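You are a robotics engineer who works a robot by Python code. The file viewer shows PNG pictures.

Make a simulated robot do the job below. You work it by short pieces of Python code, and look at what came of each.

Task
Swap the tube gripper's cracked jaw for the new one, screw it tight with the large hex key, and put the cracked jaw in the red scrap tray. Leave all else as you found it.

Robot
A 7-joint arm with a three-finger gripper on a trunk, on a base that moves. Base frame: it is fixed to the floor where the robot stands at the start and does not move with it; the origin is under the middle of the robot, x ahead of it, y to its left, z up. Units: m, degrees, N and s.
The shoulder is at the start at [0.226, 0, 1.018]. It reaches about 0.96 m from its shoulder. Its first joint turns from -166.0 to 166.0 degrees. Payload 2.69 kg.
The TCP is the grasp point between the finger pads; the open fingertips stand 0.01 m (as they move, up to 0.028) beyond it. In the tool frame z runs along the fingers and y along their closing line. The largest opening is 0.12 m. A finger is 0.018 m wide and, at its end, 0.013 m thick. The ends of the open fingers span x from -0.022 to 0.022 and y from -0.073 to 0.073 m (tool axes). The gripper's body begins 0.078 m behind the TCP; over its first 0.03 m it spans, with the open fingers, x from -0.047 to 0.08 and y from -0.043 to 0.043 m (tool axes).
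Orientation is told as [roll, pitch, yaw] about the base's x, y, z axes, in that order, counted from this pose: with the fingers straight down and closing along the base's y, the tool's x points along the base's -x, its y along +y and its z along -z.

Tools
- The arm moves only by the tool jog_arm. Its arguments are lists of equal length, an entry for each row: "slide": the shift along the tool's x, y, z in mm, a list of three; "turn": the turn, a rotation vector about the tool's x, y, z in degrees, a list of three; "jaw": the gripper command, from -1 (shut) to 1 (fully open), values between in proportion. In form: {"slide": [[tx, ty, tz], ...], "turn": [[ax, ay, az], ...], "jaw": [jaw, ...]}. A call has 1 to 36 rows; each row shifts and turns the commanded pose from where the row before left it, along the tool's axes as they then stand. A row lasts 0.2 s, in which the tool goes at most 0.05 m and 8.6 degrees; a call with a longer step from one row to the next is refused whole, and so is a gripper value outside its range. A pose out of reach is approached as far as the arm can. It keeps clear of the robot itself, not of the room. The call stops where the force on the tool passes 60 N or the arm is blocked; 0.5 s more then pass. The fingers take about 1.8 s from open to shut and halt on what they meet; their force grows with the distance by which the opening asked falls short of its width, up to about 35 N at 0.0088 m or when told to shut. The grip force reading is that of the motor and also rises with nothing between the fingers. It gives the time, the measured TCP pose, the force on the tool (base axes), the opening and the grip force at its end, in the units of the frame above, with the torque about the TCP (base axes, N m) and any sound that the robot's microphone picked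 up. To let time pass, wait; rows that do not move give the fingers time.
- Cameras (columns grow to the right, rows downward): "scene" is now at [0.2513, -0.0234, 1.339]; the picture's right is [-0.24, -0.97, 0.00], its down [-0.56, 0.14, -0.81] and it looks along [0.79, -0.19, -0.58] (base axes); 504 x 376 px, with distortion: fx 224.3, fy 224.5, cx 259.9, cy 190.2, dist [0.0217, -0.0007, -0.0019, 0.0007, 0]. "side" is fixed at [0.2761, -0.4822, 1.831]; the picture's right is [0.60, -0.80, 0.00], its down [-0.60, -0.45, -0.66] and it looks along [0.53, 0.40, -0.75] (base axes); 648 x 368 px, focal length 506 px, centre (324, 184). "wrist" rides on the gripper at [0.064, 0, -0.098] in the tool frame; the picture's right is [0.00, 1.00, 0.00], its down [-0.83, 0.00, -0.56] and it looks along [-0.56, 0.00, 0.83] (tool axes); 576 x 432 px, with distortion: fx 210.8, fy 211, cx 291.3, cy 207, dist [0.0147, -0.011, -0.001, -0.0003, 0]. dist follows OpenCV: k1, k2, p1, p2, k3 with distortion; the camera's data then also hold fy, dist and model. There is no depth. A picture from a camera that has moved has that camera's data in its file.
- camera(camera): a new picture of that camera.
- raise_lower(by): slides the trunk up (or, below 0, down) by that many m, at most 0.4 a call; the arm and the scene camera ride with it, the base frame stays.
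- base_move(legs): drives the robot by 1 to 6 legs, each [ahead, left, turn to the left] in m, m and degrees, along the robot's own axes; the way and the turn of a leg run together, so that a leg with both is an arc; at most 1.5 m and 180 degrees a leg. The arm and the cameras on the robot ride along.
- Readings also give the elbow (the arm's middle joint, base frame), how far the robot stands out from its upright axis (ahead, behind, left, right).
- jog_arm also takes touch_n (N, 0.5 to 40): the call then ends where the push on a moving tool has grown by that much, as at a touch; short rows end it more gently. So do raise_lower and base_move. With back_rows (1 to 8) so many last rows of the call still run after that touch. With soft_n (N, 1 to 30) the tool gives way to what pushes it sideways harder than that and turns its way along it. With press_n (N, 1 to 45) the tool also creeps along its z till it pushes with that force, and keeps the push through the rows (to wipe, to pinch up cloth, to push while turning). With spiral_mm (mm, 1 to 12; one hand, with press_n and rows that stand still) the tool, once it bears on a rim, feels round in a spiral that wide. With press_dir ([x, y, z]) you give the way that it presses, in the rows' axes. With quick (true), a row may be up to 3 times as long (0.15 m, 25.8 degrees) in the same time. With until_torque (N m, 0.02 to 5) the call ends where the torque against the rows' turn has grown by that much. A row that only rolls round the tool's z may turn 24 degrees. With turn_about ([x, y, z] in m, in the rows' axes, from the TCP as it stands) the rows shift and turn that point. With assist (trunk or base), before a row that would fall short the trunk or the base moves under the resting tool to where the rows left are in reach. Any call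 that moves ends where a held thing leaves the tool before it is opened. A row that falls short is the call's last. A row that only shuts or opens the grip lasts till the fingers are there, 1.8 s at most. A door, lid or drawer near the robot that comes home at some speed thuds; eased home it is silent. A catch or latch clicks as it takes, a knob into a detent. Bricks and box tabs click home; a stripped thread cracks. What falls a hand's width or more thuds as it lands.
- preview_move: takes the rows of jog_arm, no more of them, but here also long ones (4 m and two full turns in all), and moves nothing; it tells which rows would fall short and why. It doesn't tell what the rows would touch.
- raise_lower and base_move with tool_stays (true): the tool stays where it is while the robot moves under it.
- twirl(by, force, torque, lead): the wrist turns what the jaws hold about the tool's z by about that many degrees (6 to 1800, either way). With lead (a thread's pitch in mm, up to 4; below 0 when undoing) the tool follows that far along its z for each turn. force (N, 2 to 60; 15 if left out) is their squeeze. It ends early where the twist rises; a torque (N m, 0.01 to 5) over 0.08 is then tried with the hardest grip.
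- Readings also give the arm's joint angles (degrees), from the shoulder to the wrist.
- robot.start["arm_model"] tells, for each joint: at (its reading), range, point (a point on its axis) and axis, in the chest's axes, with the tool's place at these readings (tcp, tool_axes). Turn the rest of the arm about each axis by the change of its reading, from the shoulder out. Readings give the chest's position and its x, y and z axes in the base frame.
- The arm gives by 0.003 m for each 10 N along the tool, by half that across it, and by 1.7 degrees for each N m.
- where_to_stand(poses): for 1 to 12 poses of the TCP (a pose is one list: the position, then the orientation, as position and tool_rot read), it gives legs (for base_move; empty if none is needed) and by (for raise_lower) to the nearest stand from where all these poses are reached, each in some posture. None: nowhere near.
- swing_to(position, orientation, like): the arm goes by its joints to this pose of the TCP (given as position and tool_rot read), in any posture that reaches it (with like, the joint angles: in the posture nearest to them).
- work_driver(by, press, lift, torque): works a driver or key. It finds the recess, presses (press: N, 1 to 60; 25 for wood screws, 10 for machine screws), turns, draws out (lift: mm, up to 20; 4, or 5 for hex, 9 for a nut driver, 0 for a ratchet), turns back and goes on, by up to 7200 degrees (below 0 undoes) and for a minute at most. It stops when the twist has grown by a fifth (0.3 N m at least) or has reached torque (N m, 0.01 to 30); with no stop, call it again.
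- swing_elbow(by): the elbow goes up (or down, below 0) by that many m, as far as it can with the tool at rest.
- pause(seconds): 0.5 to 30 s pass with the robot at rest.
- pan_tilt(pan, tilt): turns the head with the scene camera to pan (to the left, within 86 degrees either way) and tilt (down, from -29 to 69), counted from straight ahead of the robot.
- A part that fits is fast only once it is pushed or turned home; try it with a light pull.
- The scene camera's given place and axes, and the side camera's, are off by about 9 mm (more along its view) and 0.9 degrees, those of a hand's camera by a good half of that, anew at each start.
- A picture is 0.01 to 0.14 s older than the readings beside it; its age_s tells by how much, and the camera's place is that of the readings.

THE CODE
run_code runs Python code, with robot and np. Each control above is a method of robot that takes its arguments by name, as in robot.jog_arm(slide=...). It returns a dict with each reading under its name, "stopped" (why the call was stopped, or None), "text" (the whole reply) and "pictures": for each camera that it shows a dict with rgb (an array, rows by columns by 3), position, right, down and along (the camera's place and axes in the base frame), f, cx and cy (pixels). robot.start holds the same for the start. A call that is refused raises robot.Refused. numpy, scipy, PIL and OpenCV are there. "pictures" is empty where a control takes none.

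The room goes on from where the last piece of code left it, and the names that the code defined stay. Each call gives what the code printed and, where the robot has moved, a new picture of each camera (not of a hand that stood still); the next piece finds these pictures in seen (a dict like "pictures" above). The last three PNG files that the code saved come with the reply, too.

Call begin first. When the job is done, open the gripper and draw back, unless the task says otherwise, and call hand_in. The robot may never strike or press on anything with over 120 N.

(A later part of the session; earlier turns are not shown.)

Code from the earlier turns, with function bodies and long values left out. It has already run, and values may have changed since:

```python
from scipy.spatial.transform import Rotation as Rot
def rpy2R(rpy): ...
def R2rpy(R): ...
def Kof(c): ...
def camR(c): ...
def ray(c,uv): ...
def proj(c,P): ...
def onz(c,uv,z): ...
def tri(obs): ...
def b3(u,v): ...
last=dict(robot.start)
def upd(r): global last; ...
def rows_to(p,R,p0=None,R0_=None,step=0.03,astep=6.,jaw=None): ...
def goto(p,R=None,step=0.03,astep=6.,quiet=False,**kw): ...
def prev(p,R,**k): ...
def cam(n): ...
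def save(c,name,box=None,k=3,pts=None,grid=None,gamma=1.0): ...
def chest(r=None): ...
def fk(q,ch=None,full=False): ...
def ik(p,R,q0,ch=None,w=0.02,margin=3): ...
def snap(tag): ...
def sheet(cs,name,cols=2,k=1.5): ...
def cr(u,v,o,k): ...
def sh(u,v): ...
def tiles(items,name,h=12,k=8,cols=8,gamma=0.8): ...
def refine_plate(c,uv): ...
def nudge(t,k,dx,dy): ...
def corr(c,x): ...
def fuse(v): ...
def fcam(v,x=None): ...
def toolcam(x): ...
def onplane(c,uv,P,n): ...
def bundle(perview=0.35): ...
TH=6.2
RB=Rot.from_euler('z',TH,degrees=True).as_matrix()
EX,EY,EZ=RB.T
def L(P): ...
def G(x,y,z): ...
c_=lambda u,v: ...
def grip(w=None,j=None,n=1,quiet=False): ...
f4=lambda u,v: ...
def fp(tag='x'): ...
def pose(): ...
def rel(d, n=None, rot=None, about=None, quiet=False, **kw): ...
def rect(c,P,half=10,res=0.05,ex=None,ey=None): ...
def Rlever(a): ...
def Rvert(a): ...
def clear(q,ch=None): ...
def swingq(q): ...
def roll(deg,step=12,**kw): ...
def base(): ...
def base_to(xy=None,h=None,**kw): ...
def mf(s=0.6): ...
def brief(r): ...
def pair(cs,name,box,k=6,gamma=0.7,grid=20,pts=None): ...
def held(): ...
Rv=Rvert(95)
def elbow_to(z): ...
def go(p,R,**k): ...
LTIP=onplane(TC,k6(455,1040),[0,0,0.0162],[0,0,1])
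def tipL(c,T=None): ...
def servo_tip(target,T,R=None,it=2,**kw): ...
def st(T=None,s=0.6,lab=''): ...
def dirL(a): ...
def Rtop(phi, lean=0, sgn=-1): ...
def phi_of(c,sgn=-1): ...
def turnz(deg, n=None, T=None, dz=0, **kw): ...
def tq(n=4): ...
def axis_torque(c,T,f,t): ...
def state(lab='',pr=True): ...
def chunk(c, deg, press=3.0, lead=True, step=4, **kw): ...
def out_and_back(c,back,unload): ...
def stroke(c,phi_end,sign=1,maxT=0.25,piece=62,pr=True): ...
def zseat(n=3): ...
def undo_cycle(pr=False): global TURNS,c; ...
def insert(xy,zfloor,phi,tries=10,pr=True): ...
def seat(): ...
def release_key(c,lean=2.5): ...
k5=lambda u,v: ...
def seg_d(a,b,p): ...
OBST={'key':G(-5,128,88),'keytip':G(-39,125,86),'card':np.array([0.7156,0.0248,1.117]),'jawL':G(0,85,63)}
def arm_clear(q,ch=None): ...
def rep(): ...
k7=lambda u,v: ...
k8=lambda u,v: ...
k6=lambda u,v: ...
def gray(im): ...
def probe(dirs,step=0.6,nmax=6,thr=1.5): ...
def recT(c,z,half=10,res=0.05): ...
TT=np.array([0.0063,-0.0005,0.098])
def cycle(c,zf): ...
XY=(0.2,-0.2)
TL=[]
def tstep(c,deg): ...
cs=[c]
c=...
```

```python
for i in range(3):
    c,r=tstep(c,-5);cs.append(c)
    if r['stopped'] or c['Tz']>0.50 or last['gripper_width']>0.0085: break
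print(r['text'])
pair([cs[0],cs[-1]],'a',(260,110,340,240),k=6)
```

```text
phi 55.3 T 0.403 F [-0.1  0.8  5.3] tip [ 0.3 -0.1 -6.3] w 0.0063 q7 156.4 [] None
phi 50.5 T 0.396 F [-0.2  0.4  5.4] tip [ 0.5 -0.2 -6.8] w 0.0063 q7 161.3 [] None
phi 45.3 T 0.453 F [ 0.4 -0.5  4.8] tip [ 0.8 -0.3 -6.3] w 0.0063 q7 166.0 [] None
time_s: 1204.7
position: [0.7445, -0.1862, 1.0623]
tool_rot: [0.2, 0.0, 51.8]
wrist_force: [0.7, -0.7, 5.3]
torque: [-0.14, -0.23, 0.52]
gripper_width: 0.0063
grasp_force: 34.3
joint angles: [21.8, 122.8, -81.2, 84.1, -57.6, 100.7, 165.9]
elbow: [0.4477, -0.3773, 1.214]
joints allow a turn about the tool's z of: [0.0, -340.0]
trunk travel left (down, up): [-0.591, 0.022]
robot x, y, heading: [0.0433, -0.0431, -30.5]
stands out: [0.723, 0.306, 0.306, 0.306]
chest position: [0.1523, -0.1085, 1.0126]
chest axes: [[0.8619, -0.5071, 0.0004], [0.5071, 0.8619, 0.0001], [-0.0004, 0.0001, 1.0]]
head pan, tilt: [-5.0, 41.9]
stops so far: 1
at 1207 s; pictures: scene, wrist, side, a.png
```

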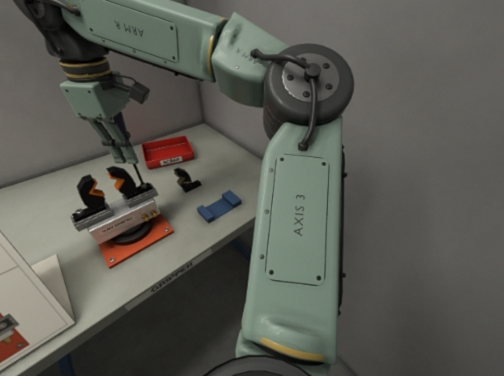

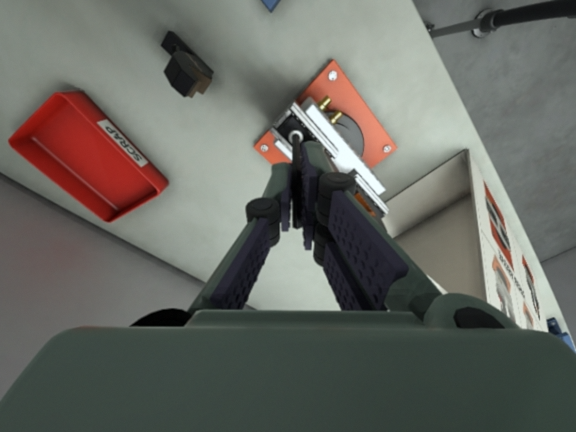

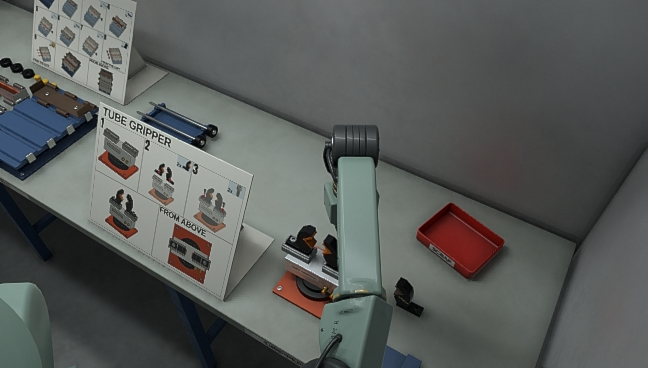

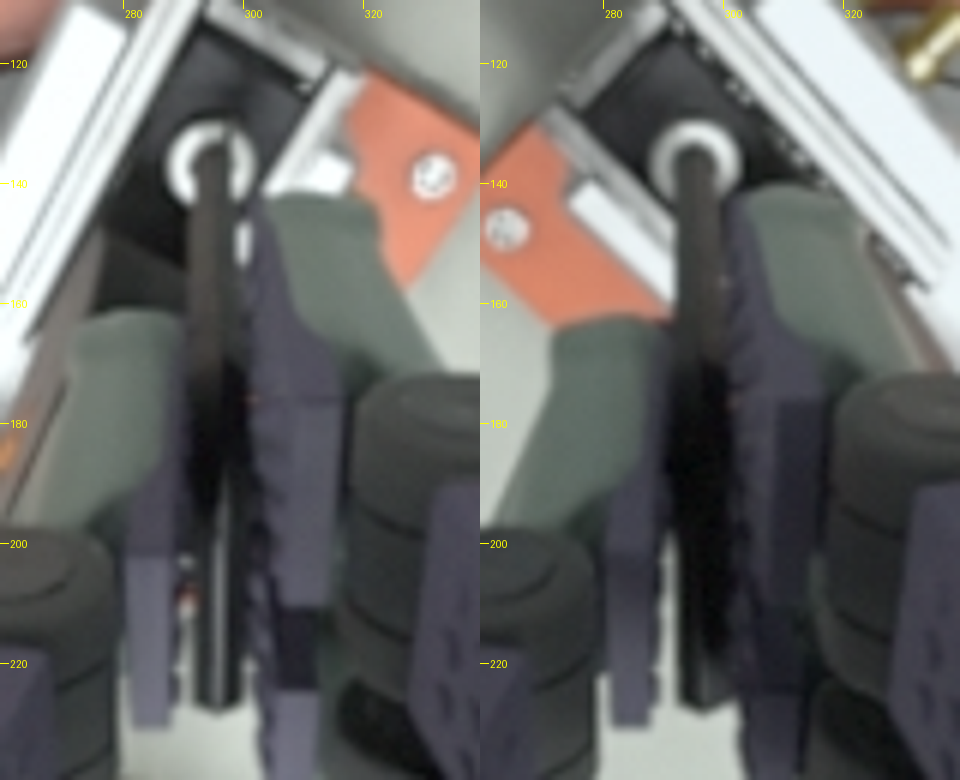

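```python
turnz(4,n=2);c=state('unl')
turnz(4,n=2);c=state('unl')
rel([0,0,9.5],n=4,quiet=True);c=state('out')
assert np.linalg.norm(c['F'])<2.5
r=turnz(180,n=22);c=state('back')
save(c,'a',box=(260,110,340,240),k=6,gamma=0.7,grid=20)
```

```text
unl phi 48.4 tip [ 0.6  0.5 -6.6] F [ 1.4 -0.1  5.2] Tz 0.02 tilt [-0.1 -0.2] w 0.006 q [ 22 123 -81  84 -58 101 163]
unl phi 52.1 tip [-0.2 -0.1 -7. ] F [1.6 0.2 5.2] Tz -0.01 tilt [-0.1 -0.1] w 0.006 q [ 22 122 -80  84 -58 101 160]
out phi 52.7 tip [0.6 0.5 1.2] F [-0.3 -0.1 -0.3] Tz -0.04 tilt [-0.3  0.1] w 0.006 q [ 21 123 -80  83 -58 102 159]
back phi 232.6 tip [0.4 0.3 1.8] F [-0.   0.2 -0.4] Tz -0.00 tilt [-0.1 -0.1] w 0.006 q [ 20 111 -68  85 -69 113 -16]
at 1216 s; pictures: scene, wrist, side, a.png
```

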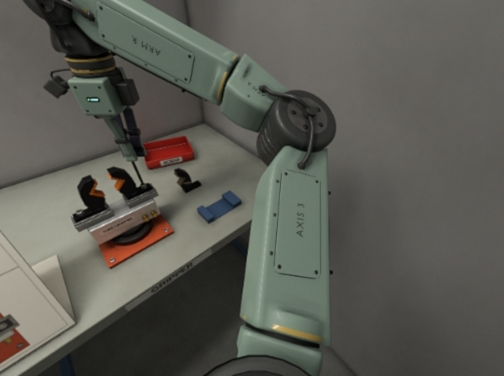

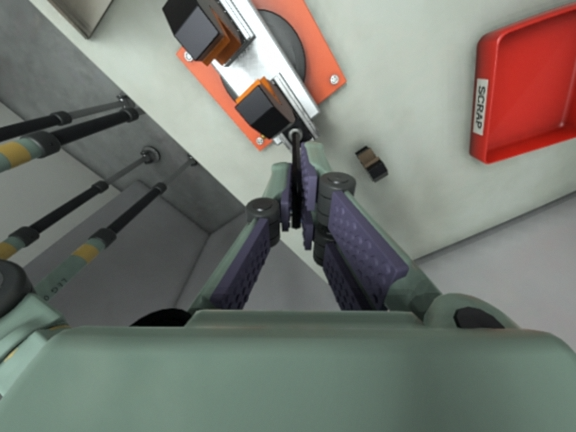

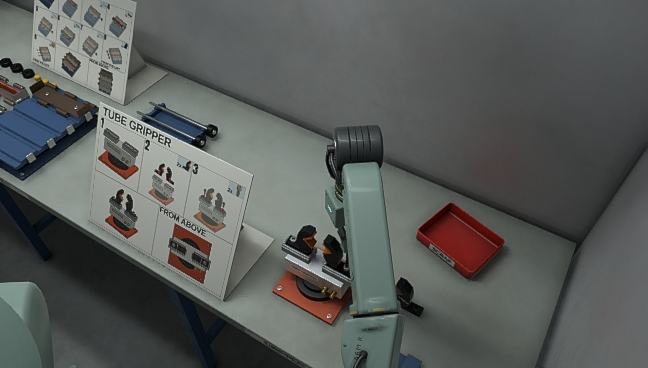

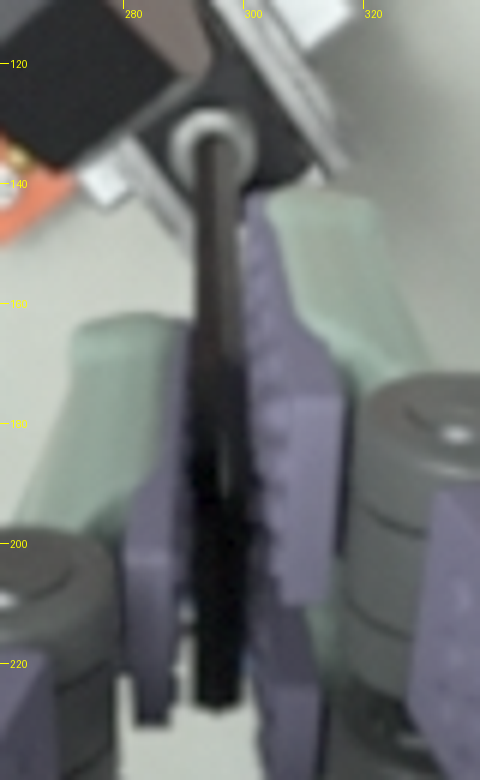

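```python
TT=np.array([0.0063,-0.0002,0.098])
c=insert((0.4,0.0),-6.2,233.5,tries=8)
c=seat()
for d in (-4,-3,-3,-4,-4,-4,-4,-4):
    c,r=tstep(c,d)
    if r['stopped'] or c['Tz']>0.50 or last['gripper_width']>0.0085: break
print(r['text'])
```

```text
ins0 phi 233.4 tip [ 0.4  0.  -6.2] F [-0.8 -0.4  0. ] Tz 0.02 tilt [0.1 0.1] w 0.006 q [ 20 110 -68  86 -70 112 -16]
seat phi 233.5 tip [ 0.4  0.  -6.2] F [-0.3 -0.1  0.6] Tz 0.01 tilt [0.1 0.1] w 0.006 q [ 20 110 -68  86 -70 112 -16]
seat phi 233.4 tip [ 0.2 -0.2 -6.2] F [0.1 0.1 2.6] Tz 0.00 tilt [0.2 0.1] w 0.006 q [ 20 110 -68  86 -70 112 -16]
phi 229.5 T 0.008 F [-0.4 -0.9  4.5] tip [ 0.5 -0.2 -6.3] w 0.006 q7 -12.6 [] None
phi 226.9 T 0.152 F [-1.1  0.4  2.3] tip [ 0.6 -0.1 -6.5] w 0.006 q7 -10.1 [] None
phi 224.2 T 0.414 F [0.2 0.1 5. ] tip [ 0.3  0.3 -5.8] w 0.0063 q7 -7.4 [] None
phi 220.1 T 0.445 F [0.2 0.5 5.1] tip [ 0.   0.8 -6. ] w 0.0063 q7 -3.4 [] None
phi 216.2 T 0.478 F [ 1.2 -0.6  5.3] tip [-0.1  0.5 -6.2] w 0.0063 q7 0.4 [] None
phi 212.4 T 0.534 F [ 0.9 -0.1  5.3] tip [ 0.3  0.4 -6.5] w 0.0063 q7 4.1 [] None
time_s: 1236.7
position: [0.7346, -0.1951, 1.0622]
tool_rot: [-0.2, 0.3, -141.2]
wrist_force: [0.8, 0.4, 5.5]
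torque: [0.16, 0.22, 0.56]
gripper_width: 0.0063
grasp_force: 33.9
joint angles: [21.5, 112.3, -69.9, 86.6, -67.3, 109.5, 3.9]
elbow: [0.4687, -0.3974, 1.1621]
joints allow a turn about the tool's z of: [170.0, -180.0]
trunk travel left (down, up): [-0.592, 0.021]
robot x, y, heading: [0.0433, -0.0431, -30.5]
stands out: [0.72, 0.306, 0.307, 0.306]
chest position: [0.1519, -0.1104, 1.0148]
chest axes: [[0.8619, -0.5071, 0.0003], [0.5071, 0.8619, 0.0001], [-0.0003, 0.0001, 1.0]]
head pan, tilt: [-5.0, 41.9]
stops so far: 1
at 1239 s; pictures: scene, wrist, side
```

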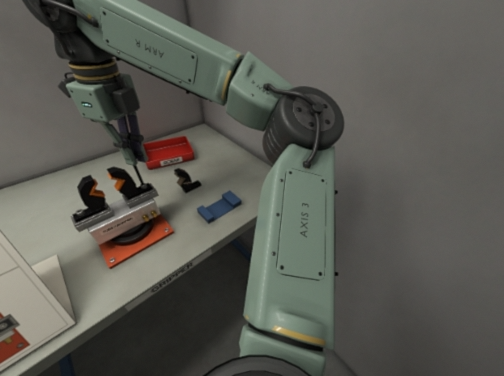

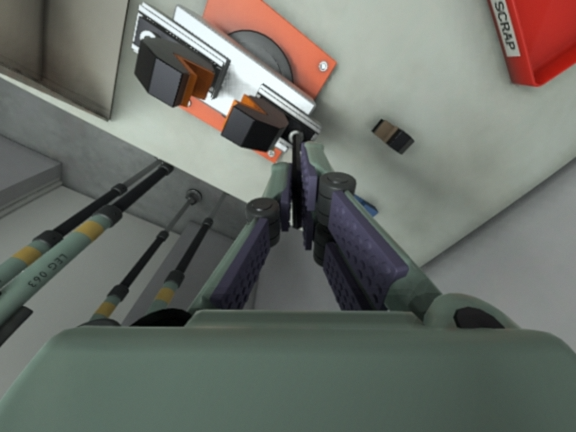

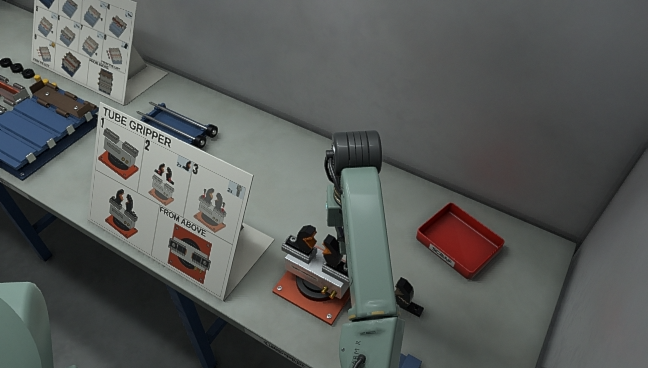

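```python
turnz(4,n=2);c=state('unl')
turnz(4,n=2);c=state('unl')
print(LTIP,Rv)
```

```text
unl phi 215.4 tip [ 0.4  0.4 -6.2] F [-1.   0.8  2.7] Tz 0.04 tilt [0.1 0.3] w 0.0063 q [ 21 112 -70  86 -68 110   1]
unl phi 219.5 tip [ 0.7  0.5 -6.7] F [-0.4  0.9  4.3] Tz 0.00 tilt [0.1 0.4] w 0.0063 q [ 21 112 -69  86 -68 110  -3]
[-0.0527  0.0002  0.0162] [[ 0.      0.981  -0.1942]
 [ 0.      0.1942  0.981 ]
 [ 1.     -0.      0.    ]]
at 1241 s; pictures: scene, wrist, side
```

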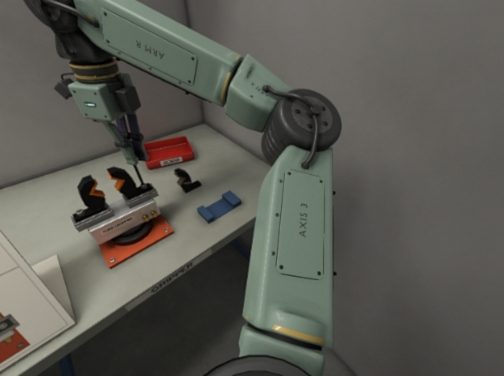

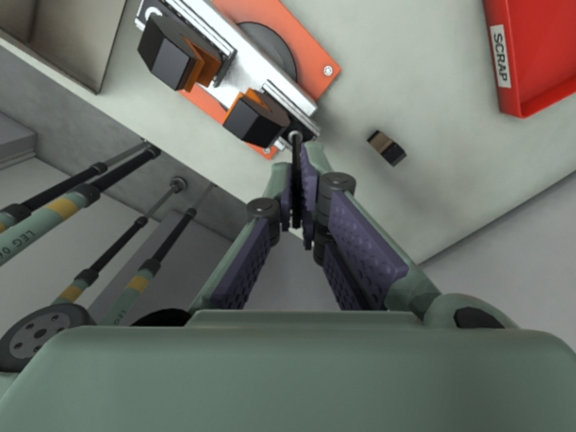

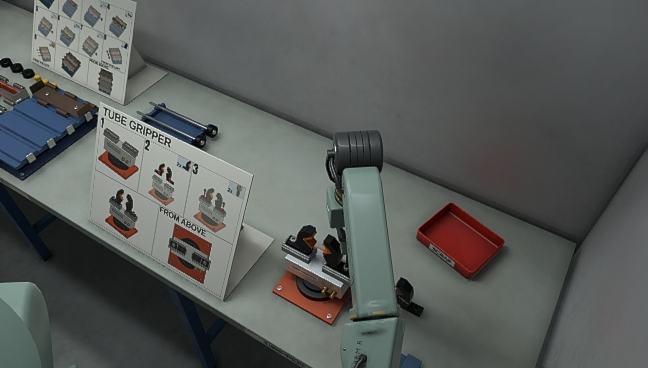

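```python
def path_check(poses,q0,n=6):
    p0,R0=fk(q0);q=np.array(q0,float)
    for (p,R) in poses:
        rv=Rot.from_matrix(R0.T@R).as_rotvec()
        for s in np.linspace(0,1,n+1)[1:]:
            q,e1,e2=ik(p0+(p-p0)*s,R0@Rot.from_rotvec(rv*s).as_matrix(),q)
        pts=fk(q,full=True)[2]
        print(np.round(q).astype(int),'err %.1f %.1f'%(e1,e2),'elb',L(pts[3]),'wr',L(pts[5]),arm_clear(q)[0])
        p0,R0=p,R
    return q
tipR=G(0.4,0.0,-6.2)
for a in (74,95,101,126):
    print(a)
    Rh=Rvert(a);pg=tipR-Rh@LTIP
    Rd=rpy2R([0,0,TH+a+180])
    path_check([(G(0,-90,150),Rd),(pg-Rh[:,2]*0.07+[0,0,0.05],Rh),(pg-Rh[:,2]*0.05,Rh),(pg,Rh)],last['joint angles'])
print(OBST)
```

```text
74
[ 25 121 -75  71 -64 112 -55] err 0.0 0.0 elb [-320.4 -167.3  236.1] wr [ -0.  -90.1 385.4] {'key': 0.299, 'keytip': 0.298, 'card': 0.319, 'jawL': 0.297}
[ 42  68 -56  88 -33  81 -59] err 0.0 0.0 elb [-401.9 -245.1  -72.5] wr [ -88.5 -309.1   96.4] {'key': 0.375, 'keytip': 0.367, 'card': 0.463, 'jawL': 0.335}
[ 43  63 -59  90 -36  80 -62] err 0.0 0.0 elb [-407.2 -233.7 -103.9] wr [ -83.  -289.9   46.4] {'key': 0.357, 'keytip': 0.349, 'card': 0.453, 'jawL': 0.314}
[ 41  62 -61  95 -38  73 -60] err 0.0 0.0 elb [-395.4 -227.5 -109.4] wr [ -69.2 -241.8   46.4] {'key': 0.308, 'keytip': 0.3, 'card': 0.405, 'jawL': 0.264}
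95
[ 25 121 -75  71 -64 112 -76] err 0.0 0.0 elb [-320.3 -167.3  236.1] wr [  0.  -90.1 385.4] {'key': 0.299, 'keytip': 0.298, 'card': 0.319, 'jawL': 0.297}
[ 26  80 -62  58 -19 105 -72] err 0.0 0.0 elb [-306.2 -220.8    0.9] wr [  28.2 -320.4   96.4] {'key': 0.367, 'keytip': 0.355, 'card': 0.445, 'jawL': 0.326}
[ 28  75 -65  64 -22 102 -75] err 0.0 0.0 elb [-317.5 -221.1  -32.6] wr [  26.5 -300.5   46.4] {'key': 0.361, 'keytip': 0.352, 'card': 0.451, 'jawL': 0.317}
[ 30  73 -66  74 -23  94 -73] err 0.0 0.0 elb [-326.1 -221.8  -47.6] wr [  22.1 -250.7   46.4] {'key': 0.312, 'keytip': 0.313, 'card': 0.409, 'jawL': 0.267}
101
[ 25 121 -75  71 -64 112 -82] err 0.0 0.0 elb [-320.3 -167.3  236.1] wr [  0.  -90.1 385.4] {'key': 0.299, 'keytip': 0.298, 'card': 0.319, 'jawL': 0.297}
[ 23  92 -85  48   0 112 -84] err 0.7 0.5 elb [-284.8 -209.1   62. ] wr [  59.3 -315.5   96.2] {'key': 0.35, 'keytip': 0.335, 'card': 0.428, 'jawL': 0.31}
[ 25  88 -87  55  -3 108 -88] err 0.0 0.0 elb [-295.1 -216.7   36.5] wr [  57.7 -296.1   46.4] {'key': 0.348, 'keytip': 0.337, 'card': 0.437, 'jawL': 0.305}
[ 29  88 -87  68  -3  98 -88] err 0.0 0.0 elb [-312.9 -227.7   33.9] wr [  48.2 -247.    46.4] {'key': 0.311, 'keytip': 0.314, 'card': 0.407, 'jawL': 0.266}
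126
[  25  121  -75   71  -64  112 -107] err 0.0 0.0 elb [-320.3 -167.3  236.1] wr [  0.  -90.1 385.4] {'key': 0.299, 'keytip': 0.298, 'card': 0.319, 'jawL': 0.297}
[ 18  90 -82  48   0 112 -82] err 34.0 21.0 elb [-260.6 -190.6   48.5] wr [  90.5 -270.9   83.6] {'key': 0.313, 'keytip': 0.303, 'card': 0.408, 'jawL': 0.272}
[ 19  90 -90  52   0 112 -90] err 29.2 18.2 elb [-264.2 -193.7   44.3] wr [  92.2 -255.5   45.9] {'key': 0.309, 'keytip': 0.3, 'card': 0.406, 'jawL': 0.265}
[ 19  90 -90  59   0 112 -90] err 18.0 11.4 elb [-265.1 -194.5   44.3] wr [  96.1 -213.5   46.1] {'key': 0.283, 'keytip': 0.278, 'card': 0.382, 'jawL': 0.239}
{'key': array([ 0.7212, -0.0644,  1.0587]), 'keytip': array([ 0.6877, -0.0711,  1.0567]), 'card': array([0.7156, 0.0248, 1.117 ]), 'jawL': array([ 0.7308, -0.1066,  1.0337])}
at 1241 s; pictures: none, as the robot has not moved
```

```python
rel([0,0,9.5],n=4,quiet=True);c=state('out')
assert np.linalg.norm(c['F'])<2.5
turnz(-58,n=10)
c=insert((0.4,0.0),-6.2,161.5,tries=8)
c=seat()
cs=release_key(c)
pair([cs[0],cs[-1]],'a',(250,110,350,240),k=6)
```

```text
out phi 219.5 tip [1.5 0.3 1.5] F [ 0.3  0.1 -0.3] Tz 0.05 tilt [0.2 0.3] w 0.0063 q [ 21 112 -69  85 -68 111  -3]
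  ins0 phi 161.4 tip [ 1.4 -0.3 -6.1] F [ 0.2  0.1 -0.4] Tz 0.01 tilt [ 0.1 -0.1] w 0.0063 q [ 23 119 -76  87 -61 104  53]
seat phi 161.4 tip [ 1.4 -0.3 -6.1] F [ 0.5 -0.1 -0.4] Tz -0.01 tilt [ 0.1 -0.1] w 0.0063 q [ 23 119 -76  87 -61 104  53]
seat phi 161.4 tip [ 1.2 -0.4 -6.3] F [0.4 0.1 2.4] Tz 0.02 tilt [ 0.  -0.1] w 0.0063 q [ 23 119 -76  87 -61 104  53]
lean phi 161.5 tip [ 1.1 -0.4 -6. ] F [ 1.2 -0.5  0.2] Tz -0.02 tilt [ 2.6 -0.6] w 0.0063 q [ 24 116 -72  90 -65 104  55]
at 1262 s; pictures: scene, wrist, side, a.png
```

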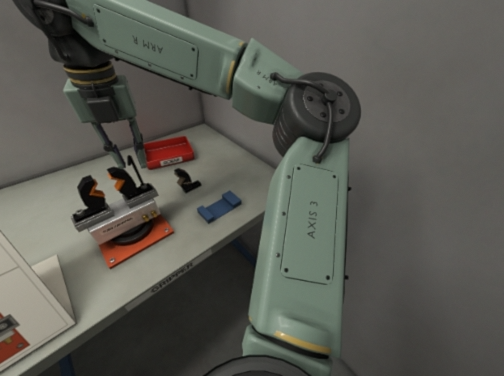

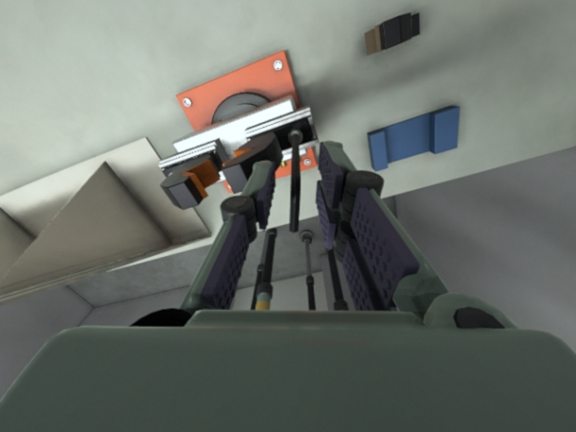

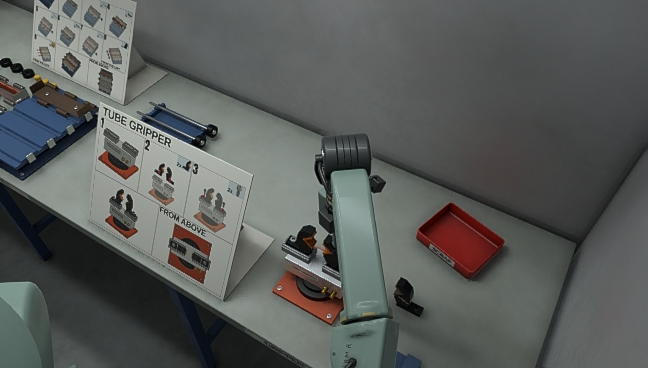

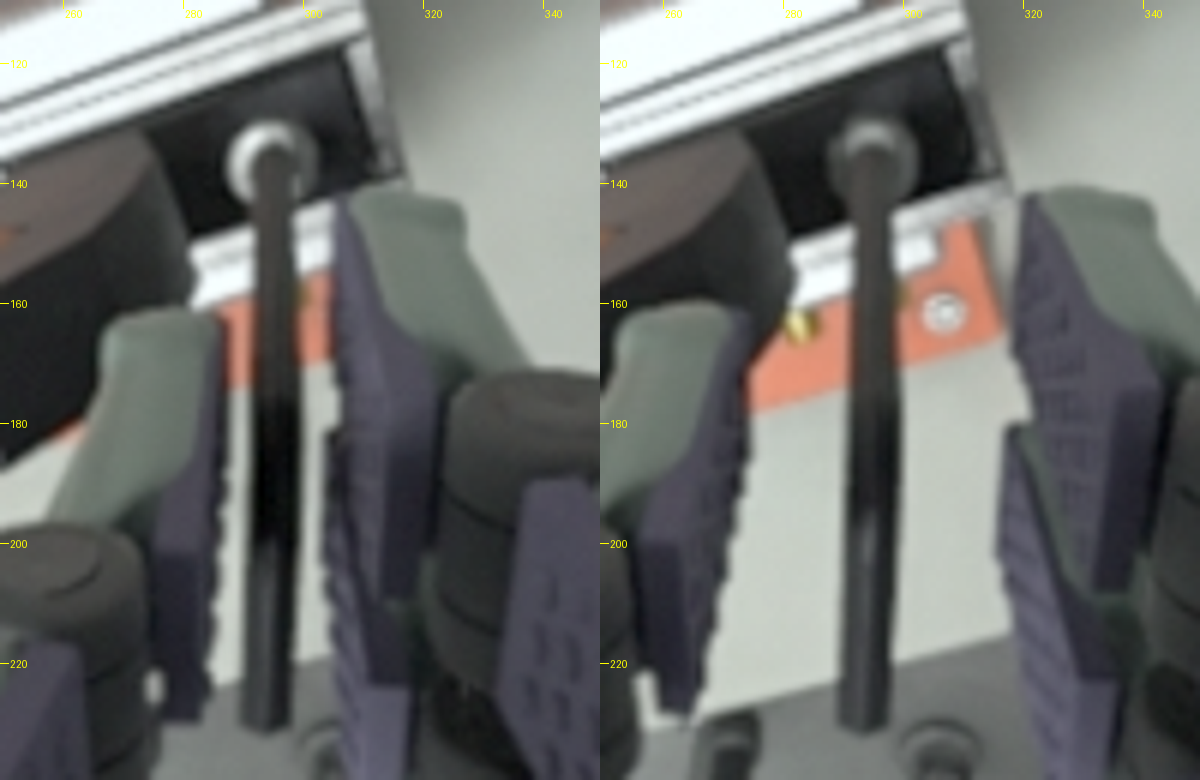

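```python
rel([0,0,60],n=6,quiet=True,touch_n=3)
A=70;Rh=Rvert(A);pg=tipR-Rh@LTIP
Rd=rpy2R([0,0,TH+A+180])
print(np.round(Rot.from_matrix(Rd@pose()[1].T).as_rotvec(degrees=True)))
go(G(-25,-90,155),Rd);rep()
p1=pg-Rh[:,2]*0.06+[0,0,0.06]
Rm=Rot.from_matrix([Rd,Rh]).mean().as_matrix()
go((G(-25,-90,155)+p1)/2,Rm);rep()
```

```text
[-2.  2. 89.]
t 1270.3 pos [0.7237, -0.282, 1.1261] rot [0.0, -0.1, -103.8] F [-0.6, -0.7, -1.2] T [0.04, -0.02, -0.01] w 0.0281 g 0.1 q [28.1, 118.3, -68.8, 76.3, -64.9, 115.1, -47.5]
    ({'key': 0.303, 'keytip': 0.303, 'card': 0.323, 'jawL': 0.302}, array([ 0.428, -0.409,  1.196])) elbL [-332.3 -182.9  225.5] q [ 28. 118. -69.  76. -65. 115. -48.]
t 1273.2 pos [0.7243, -0.2741, 1.1029] rot [-0.1, 45.2, -104.0] F [0.3, -0.3, 0.1] T [-0.01, 0.01, -0.04] w 0.0281 g 0.0 q [39.0, 94.2, -55.3, 84.1, -50.9, 96.4, -45.4]
    ({'key': 0.358, 'keytip': 0.352, 'card': 0.417, 'jawL': 0.337}, array([ 0.391, -0.486,  1.061])) elbL [-379.8 -253.7   91.1] q [ 39.  94. -55.  84. -51.  96. -45.]
at 1273 s; pictures: scene, wrist, side
```

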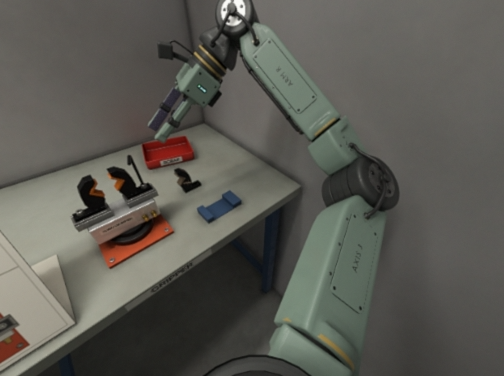

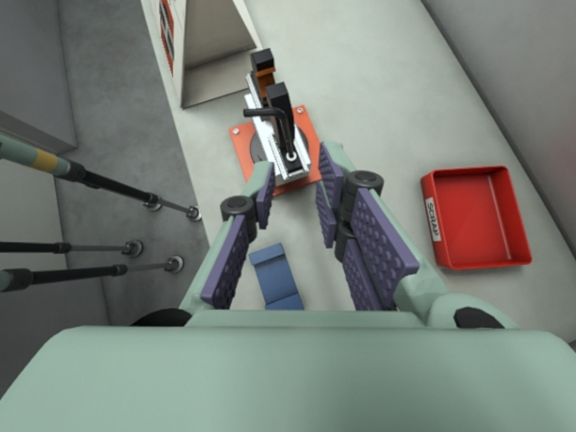

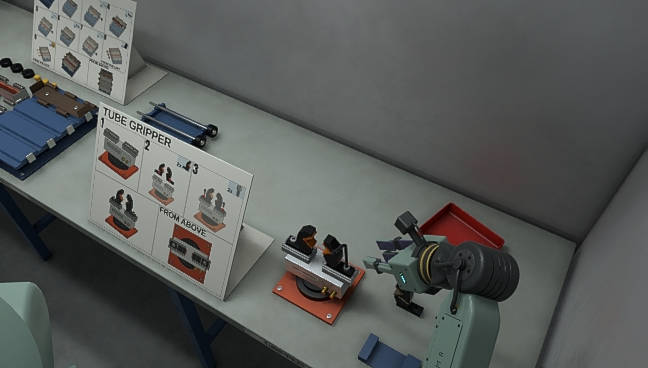

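```python
mf(0.5);cT1=fp()
Rm2=Rot.from_matrix([Rm,Rh]).mean().as_matrix()
go(p1+[0,0,0.01],Rm2);rep();elbow_to(1.05)
go(p1,Rh);rep();elbow_to(1.05);rep()
go(pg-Rh[:,2]*0.05+[0,0,0.0],Rh,touch_n=6);rep()
c=st(LTIP,lab='front')
save(c,'a',box=(200,60,400,280),k=4,gamma=0.7,grid=20,pts=proj(c,np.array([tipR,tipR+[0,0,0.0527],tipR+[0,0,0.09]])))
```

```text
t 1275.2 pos [0.7215, -0.2644, 1.0859] rot [-0.2, 67.5, -104.4] F [-0.7, -0.3, -1.1] T [0.02, -0.01, 0.02] w 0.0281 g 0.0 q [41.6, 78.8, -52.1, 90.4, -45.9, 86.1, -46.8]
    ({'key': 0.362, 'keytip': 0.353, 'card': 0.437, 'jawL': 0.331}, array([ 0.375, -0.493,  0.965])) elbL [-395.  -260.5   -1.8] q [ 42.  79. -52.  90. -46.  86. -47.]
elbow [0.3335, -0.508, 1.0496] [49.7, 93.4, -69.9, 90.4, -27.0, 76.1, -60.9] None
t 1277.9 pos [0.7218, -0.2645, 1.0765] rot [-171.6, 89.7, 84.5] F [0.5, 0.0, -0.6] T [0.0, 0.04, -0.02] w 0.0281 g 0.1 q [50.7, 78.6, -68.7, 93.5, -19.2, 69.4, -67.0]
    ({'key': 0.363, 'keytip': 0.354, 'card': 0.452, 'jawL': 0.325}, array([ 0.326, -0.507,  0.95 ])) elbL [-446.1 -271.3  -19.7] q [ 51.  79. -69.  94. -19.  69. -67.]
elbow [0.3026, -0.5149, 1.0496] [54.5, 96.4, -86.4, 93.4, 5.4, 67.4, -86.6] None
    ({'key': 0.363, 'keytip': 0.354, 'card': 0.452, 'jawL': 0.325}, array([ 0.305, -0.514,  1.053])) elbL [-469.8 -274.6   78.9] q [ 54.  96. -86.  93.   5.  67. -87.]
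t 1282.1 pos [0.725, -0.2557, 1.0149] rot [-150.6, 89.9, 105.6] F [0.5, 0.4, 0.0] T [0.0, 0.05, 0.01] w 0.0281 g 0.0 q [54.1, 91.1, -90.6, 95.3, 1.5, 65.5, -90.8]
    ({'key': 0.354, 'keytip': 0.344, 'card': 0.45, 'jawL': 0.312}, array([ 0.306, -0.515,  1.019])) elbL [-465.3 -275.7   48.7] q [ 54.  91. -91.  95.   2.  66. -91.]
front tip [-17.  -45.9  -7.3] F [0.1 0.1 0.2] T [-0.01 -0.02 -0.01] w 0.0281 g 0.0
at 1283 s; pictures: scene, wrist, side, a.png
```

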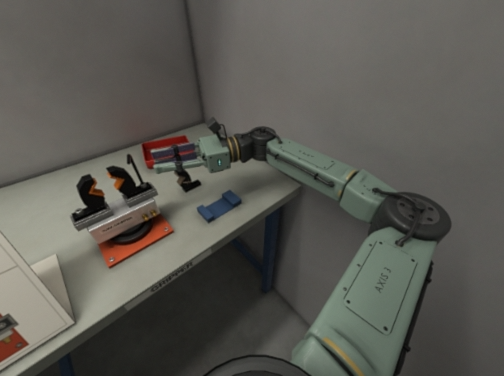

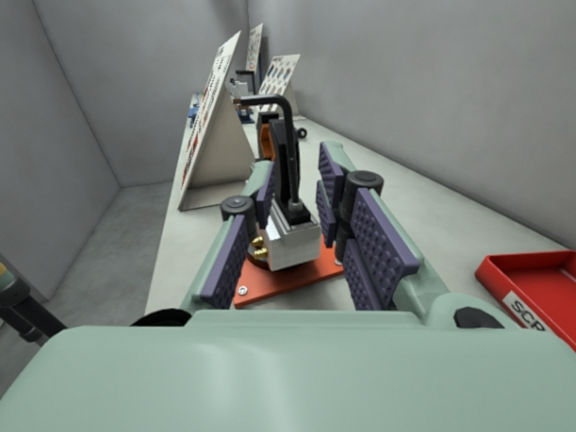

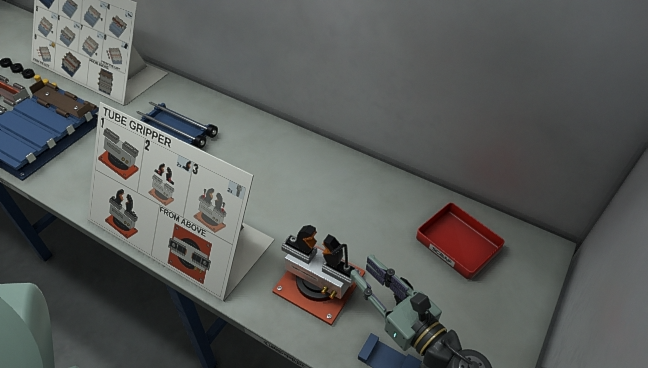

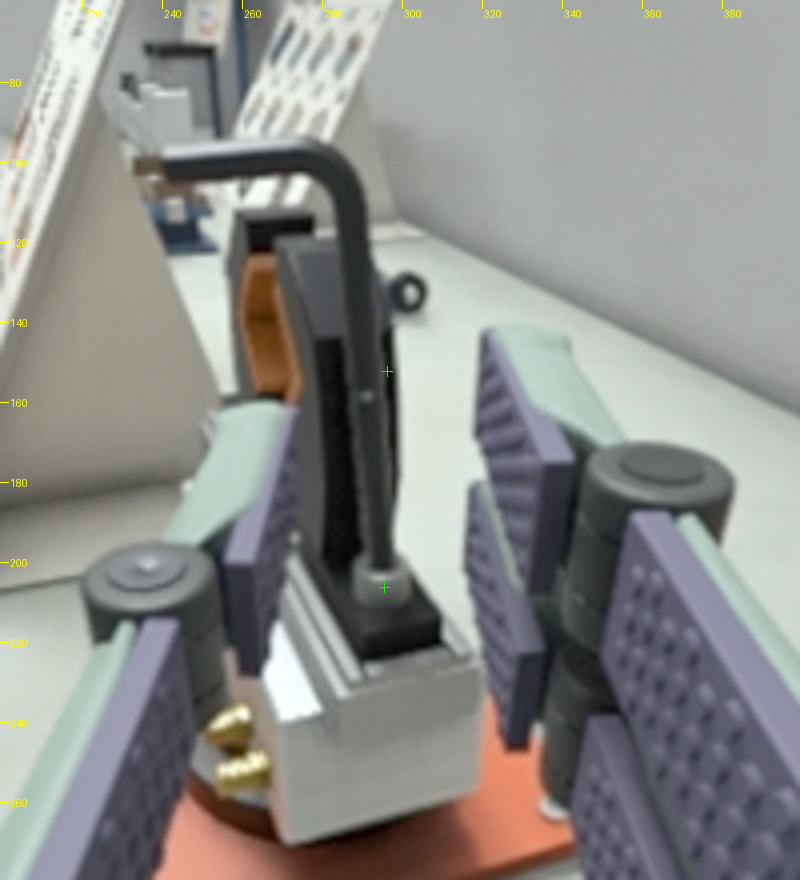

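```python
for uv in [(278,144),(279,160),(281,180),(283,195),(268,120)]:
    try: print(uv,L(onplane(c,uv,G(-9.4,0,0),EX)))
    except Exception as e: print(e)
for uv in [(294.5,195),(291,158),(287.5,120)]:
    P=onplane(c,uv,tipR,Rh[:,2]);print('key',uv,L(P),(Rh.T@(P-tipR)*1000).round(1))
```

```text
(278, 144) [-9.4 19.6 48.6]
(279, 160) [-9.4 18.1 34.7]
(281, 180) [-9.4 13.5 16.9]
(283, 195) [-9.4  8.3  3.6]
(268, 120) [-9.4 51.1 62.2]
key (294.5, 195) [-0.7  0.4  6.3] [12.5 -1.2  0. ]
key (291, 158) [-3.8  1.5 41.8] [48.  -4.5  0. ]
key (287.5, 120) [-6.3  2.4 71.3] [77.5 -7.1  0. ]
at 1283 s; pictures: none, as the robot has not moved
```

```python
grip(0.024,n=3,quiet=True)
c=servo_tip(tipR-Rh[:,2]*0.018-Rh[:,1]*0.002,LTIP,Rh,it=2,touch_n=3)
c=servo_tip(tipR-Rh[:,1]*0.001,LTIP,Rh,it=2,touch_n=2.5)
c=st(LTIP,lab='at')
save(c,'a',box=(200,60,400,280),k=4,gamma=0.7,grid=20,pts=proj(c,np.array([tipR,tipR+[0,0,0.0527],tipR+[0,0,0.09]])))
```

```text
at tip [-0.5  0.3 -5.2] F [-0.4  0.5  0.1] T [-0.02  0.03  0.01] w 0.0243 g 0.0
at 1289 s; pictures: scene, wrist, side, a.png
```

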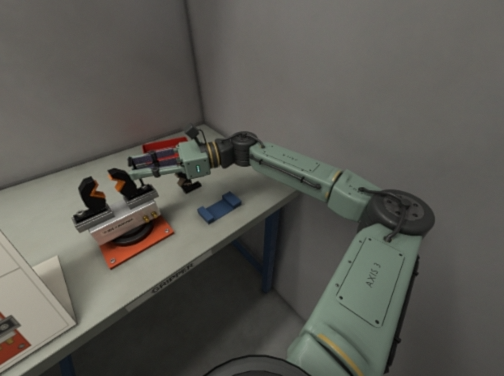

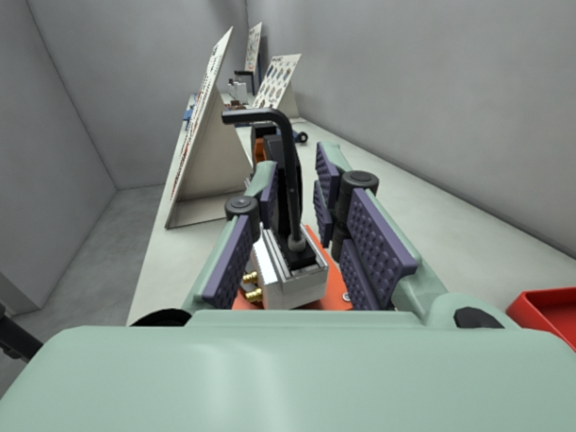

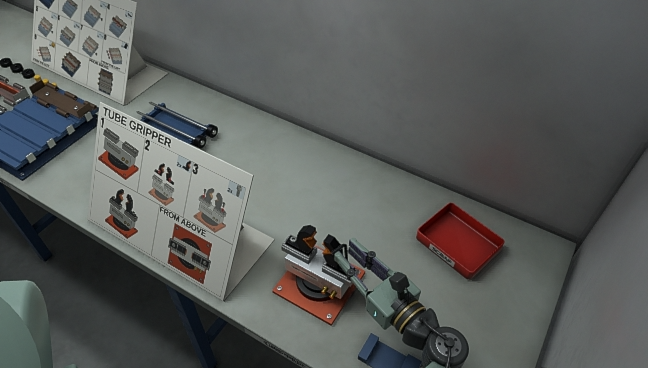

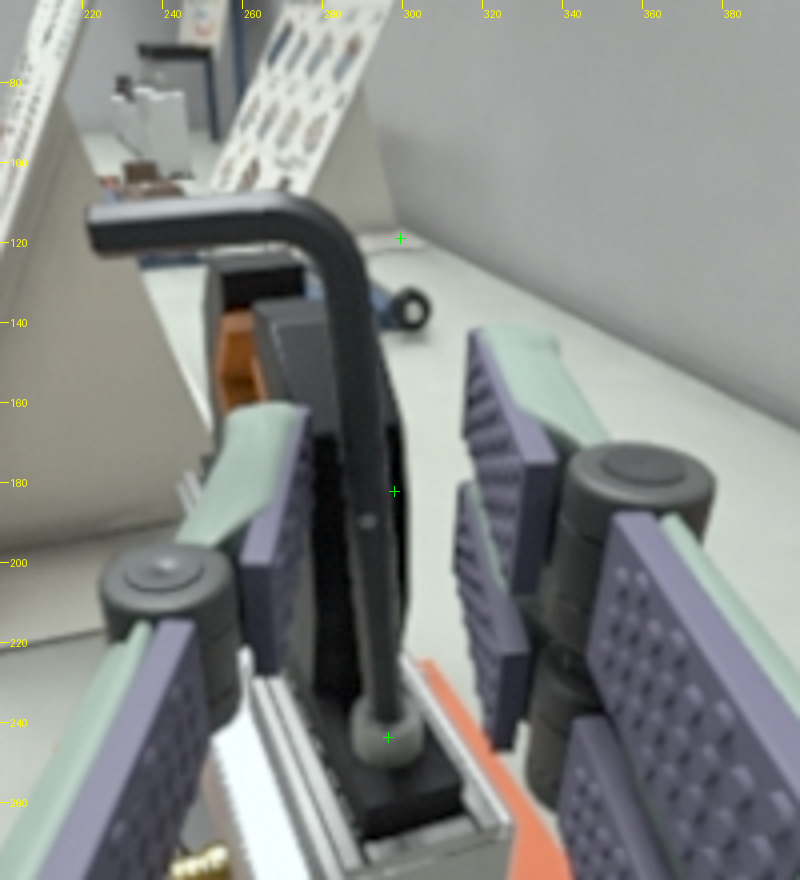

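```python
rel(Rh[:,1]*0.6,n=1,quiet=True)
grip(0.016,n=4,quiet=True);c0=st(LTIP,lab='16')
grip(0.0095,n=4,quiet=True);c1=st(LTIP,lab='9.5')
grip(0.0042,n=6,quiet=True);c2=st(LTIP,lab='4.2')
pair([c1,c2],'a',(210,90,350,270),k=5)
```

```text
16 tip [-0.3  0.9 -5.2] F [-0.1 -0.  -0. ] T [-0.05 -0.    0.01] w 0.016 g 0.0
9.5 tip [-0.3  1.  -5.2] F [ 0.1 -0.2  0.2] T [-0.02  0.01  0.02] w 0.0101 g 0.0
4.2 tip [ 0.3 -0.1 -5.7] F [1.3 0.7 0.4] T [ 0.02 -0.06  0.02] w 0.0074 g 7.7
at 1296 s; pictures: scene, wrist, side, a.png
```

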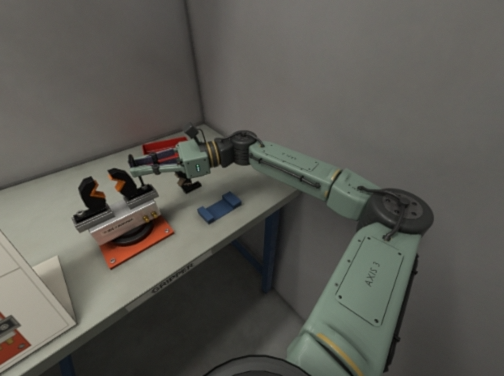

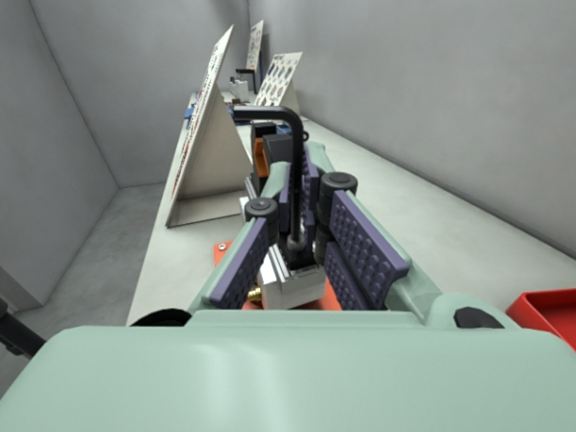

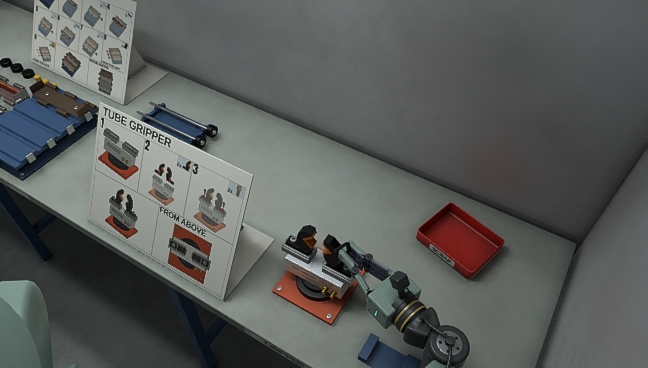

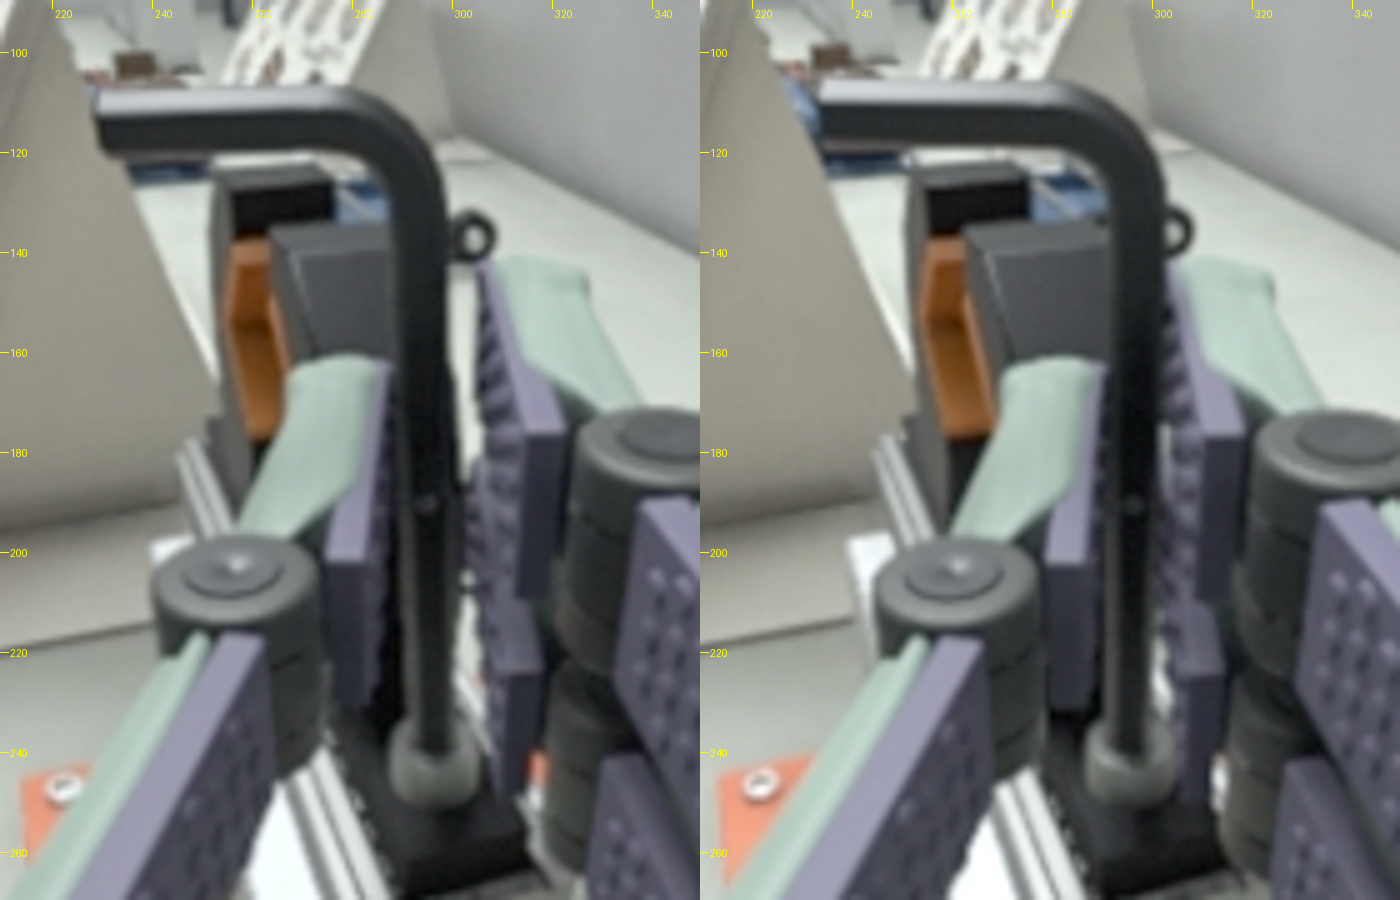

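```python
rel(RB@np.array([0.3,0.1,12]),n=8,quiet=True,touch_n=3);c1=st(LTIP,lab='lifted')
assert last['gripper_width']>0.006 and np.linalg.norm(last['mean force'])<2
go(pg-Rh[:,2]*0.06+[0,0,0.05],Rh,step=0.008);c2=st(LTIP,lab='back');rep()
pair([c1,c2],'a',(210,90,350,270),k=5)
```

```text
lifted tip [-0.5  0.4  5.8] F [ 0.3 -0.2 -0.3] T [-0.01  0.01  0.01] w 0.0074 g 7.0
t 1300.5 pos [0.7208, -0.2649, 1.0669] rot [101.7, 89.7, -1.9] F [0.0, 0.9, -0.7] T [-0.02, -0.02, 0.03] w 0.0074 g 7.1 q [54.3, 93.6, -86.9, 93.5, 2.7, 67.5, -87.2]
back tip [-20.1 -55.5  43.9] F [-0.3 -0.2 -0.2] T [ 0.02 -0.01  0.01] w 0.0074 g 6.9
    ({'key': 0.363, 'keytip': 0.353, 'card': 0.453, 'jawL': 0.324}, array([ 0.306, -0.515,  1.046])) elbL [-466.2 -279.8   75.7] q [ 54.  94. -87.  94.   3.  68. -87.]
at 1301 s; pictures: scene, wrist, side, a.png
```

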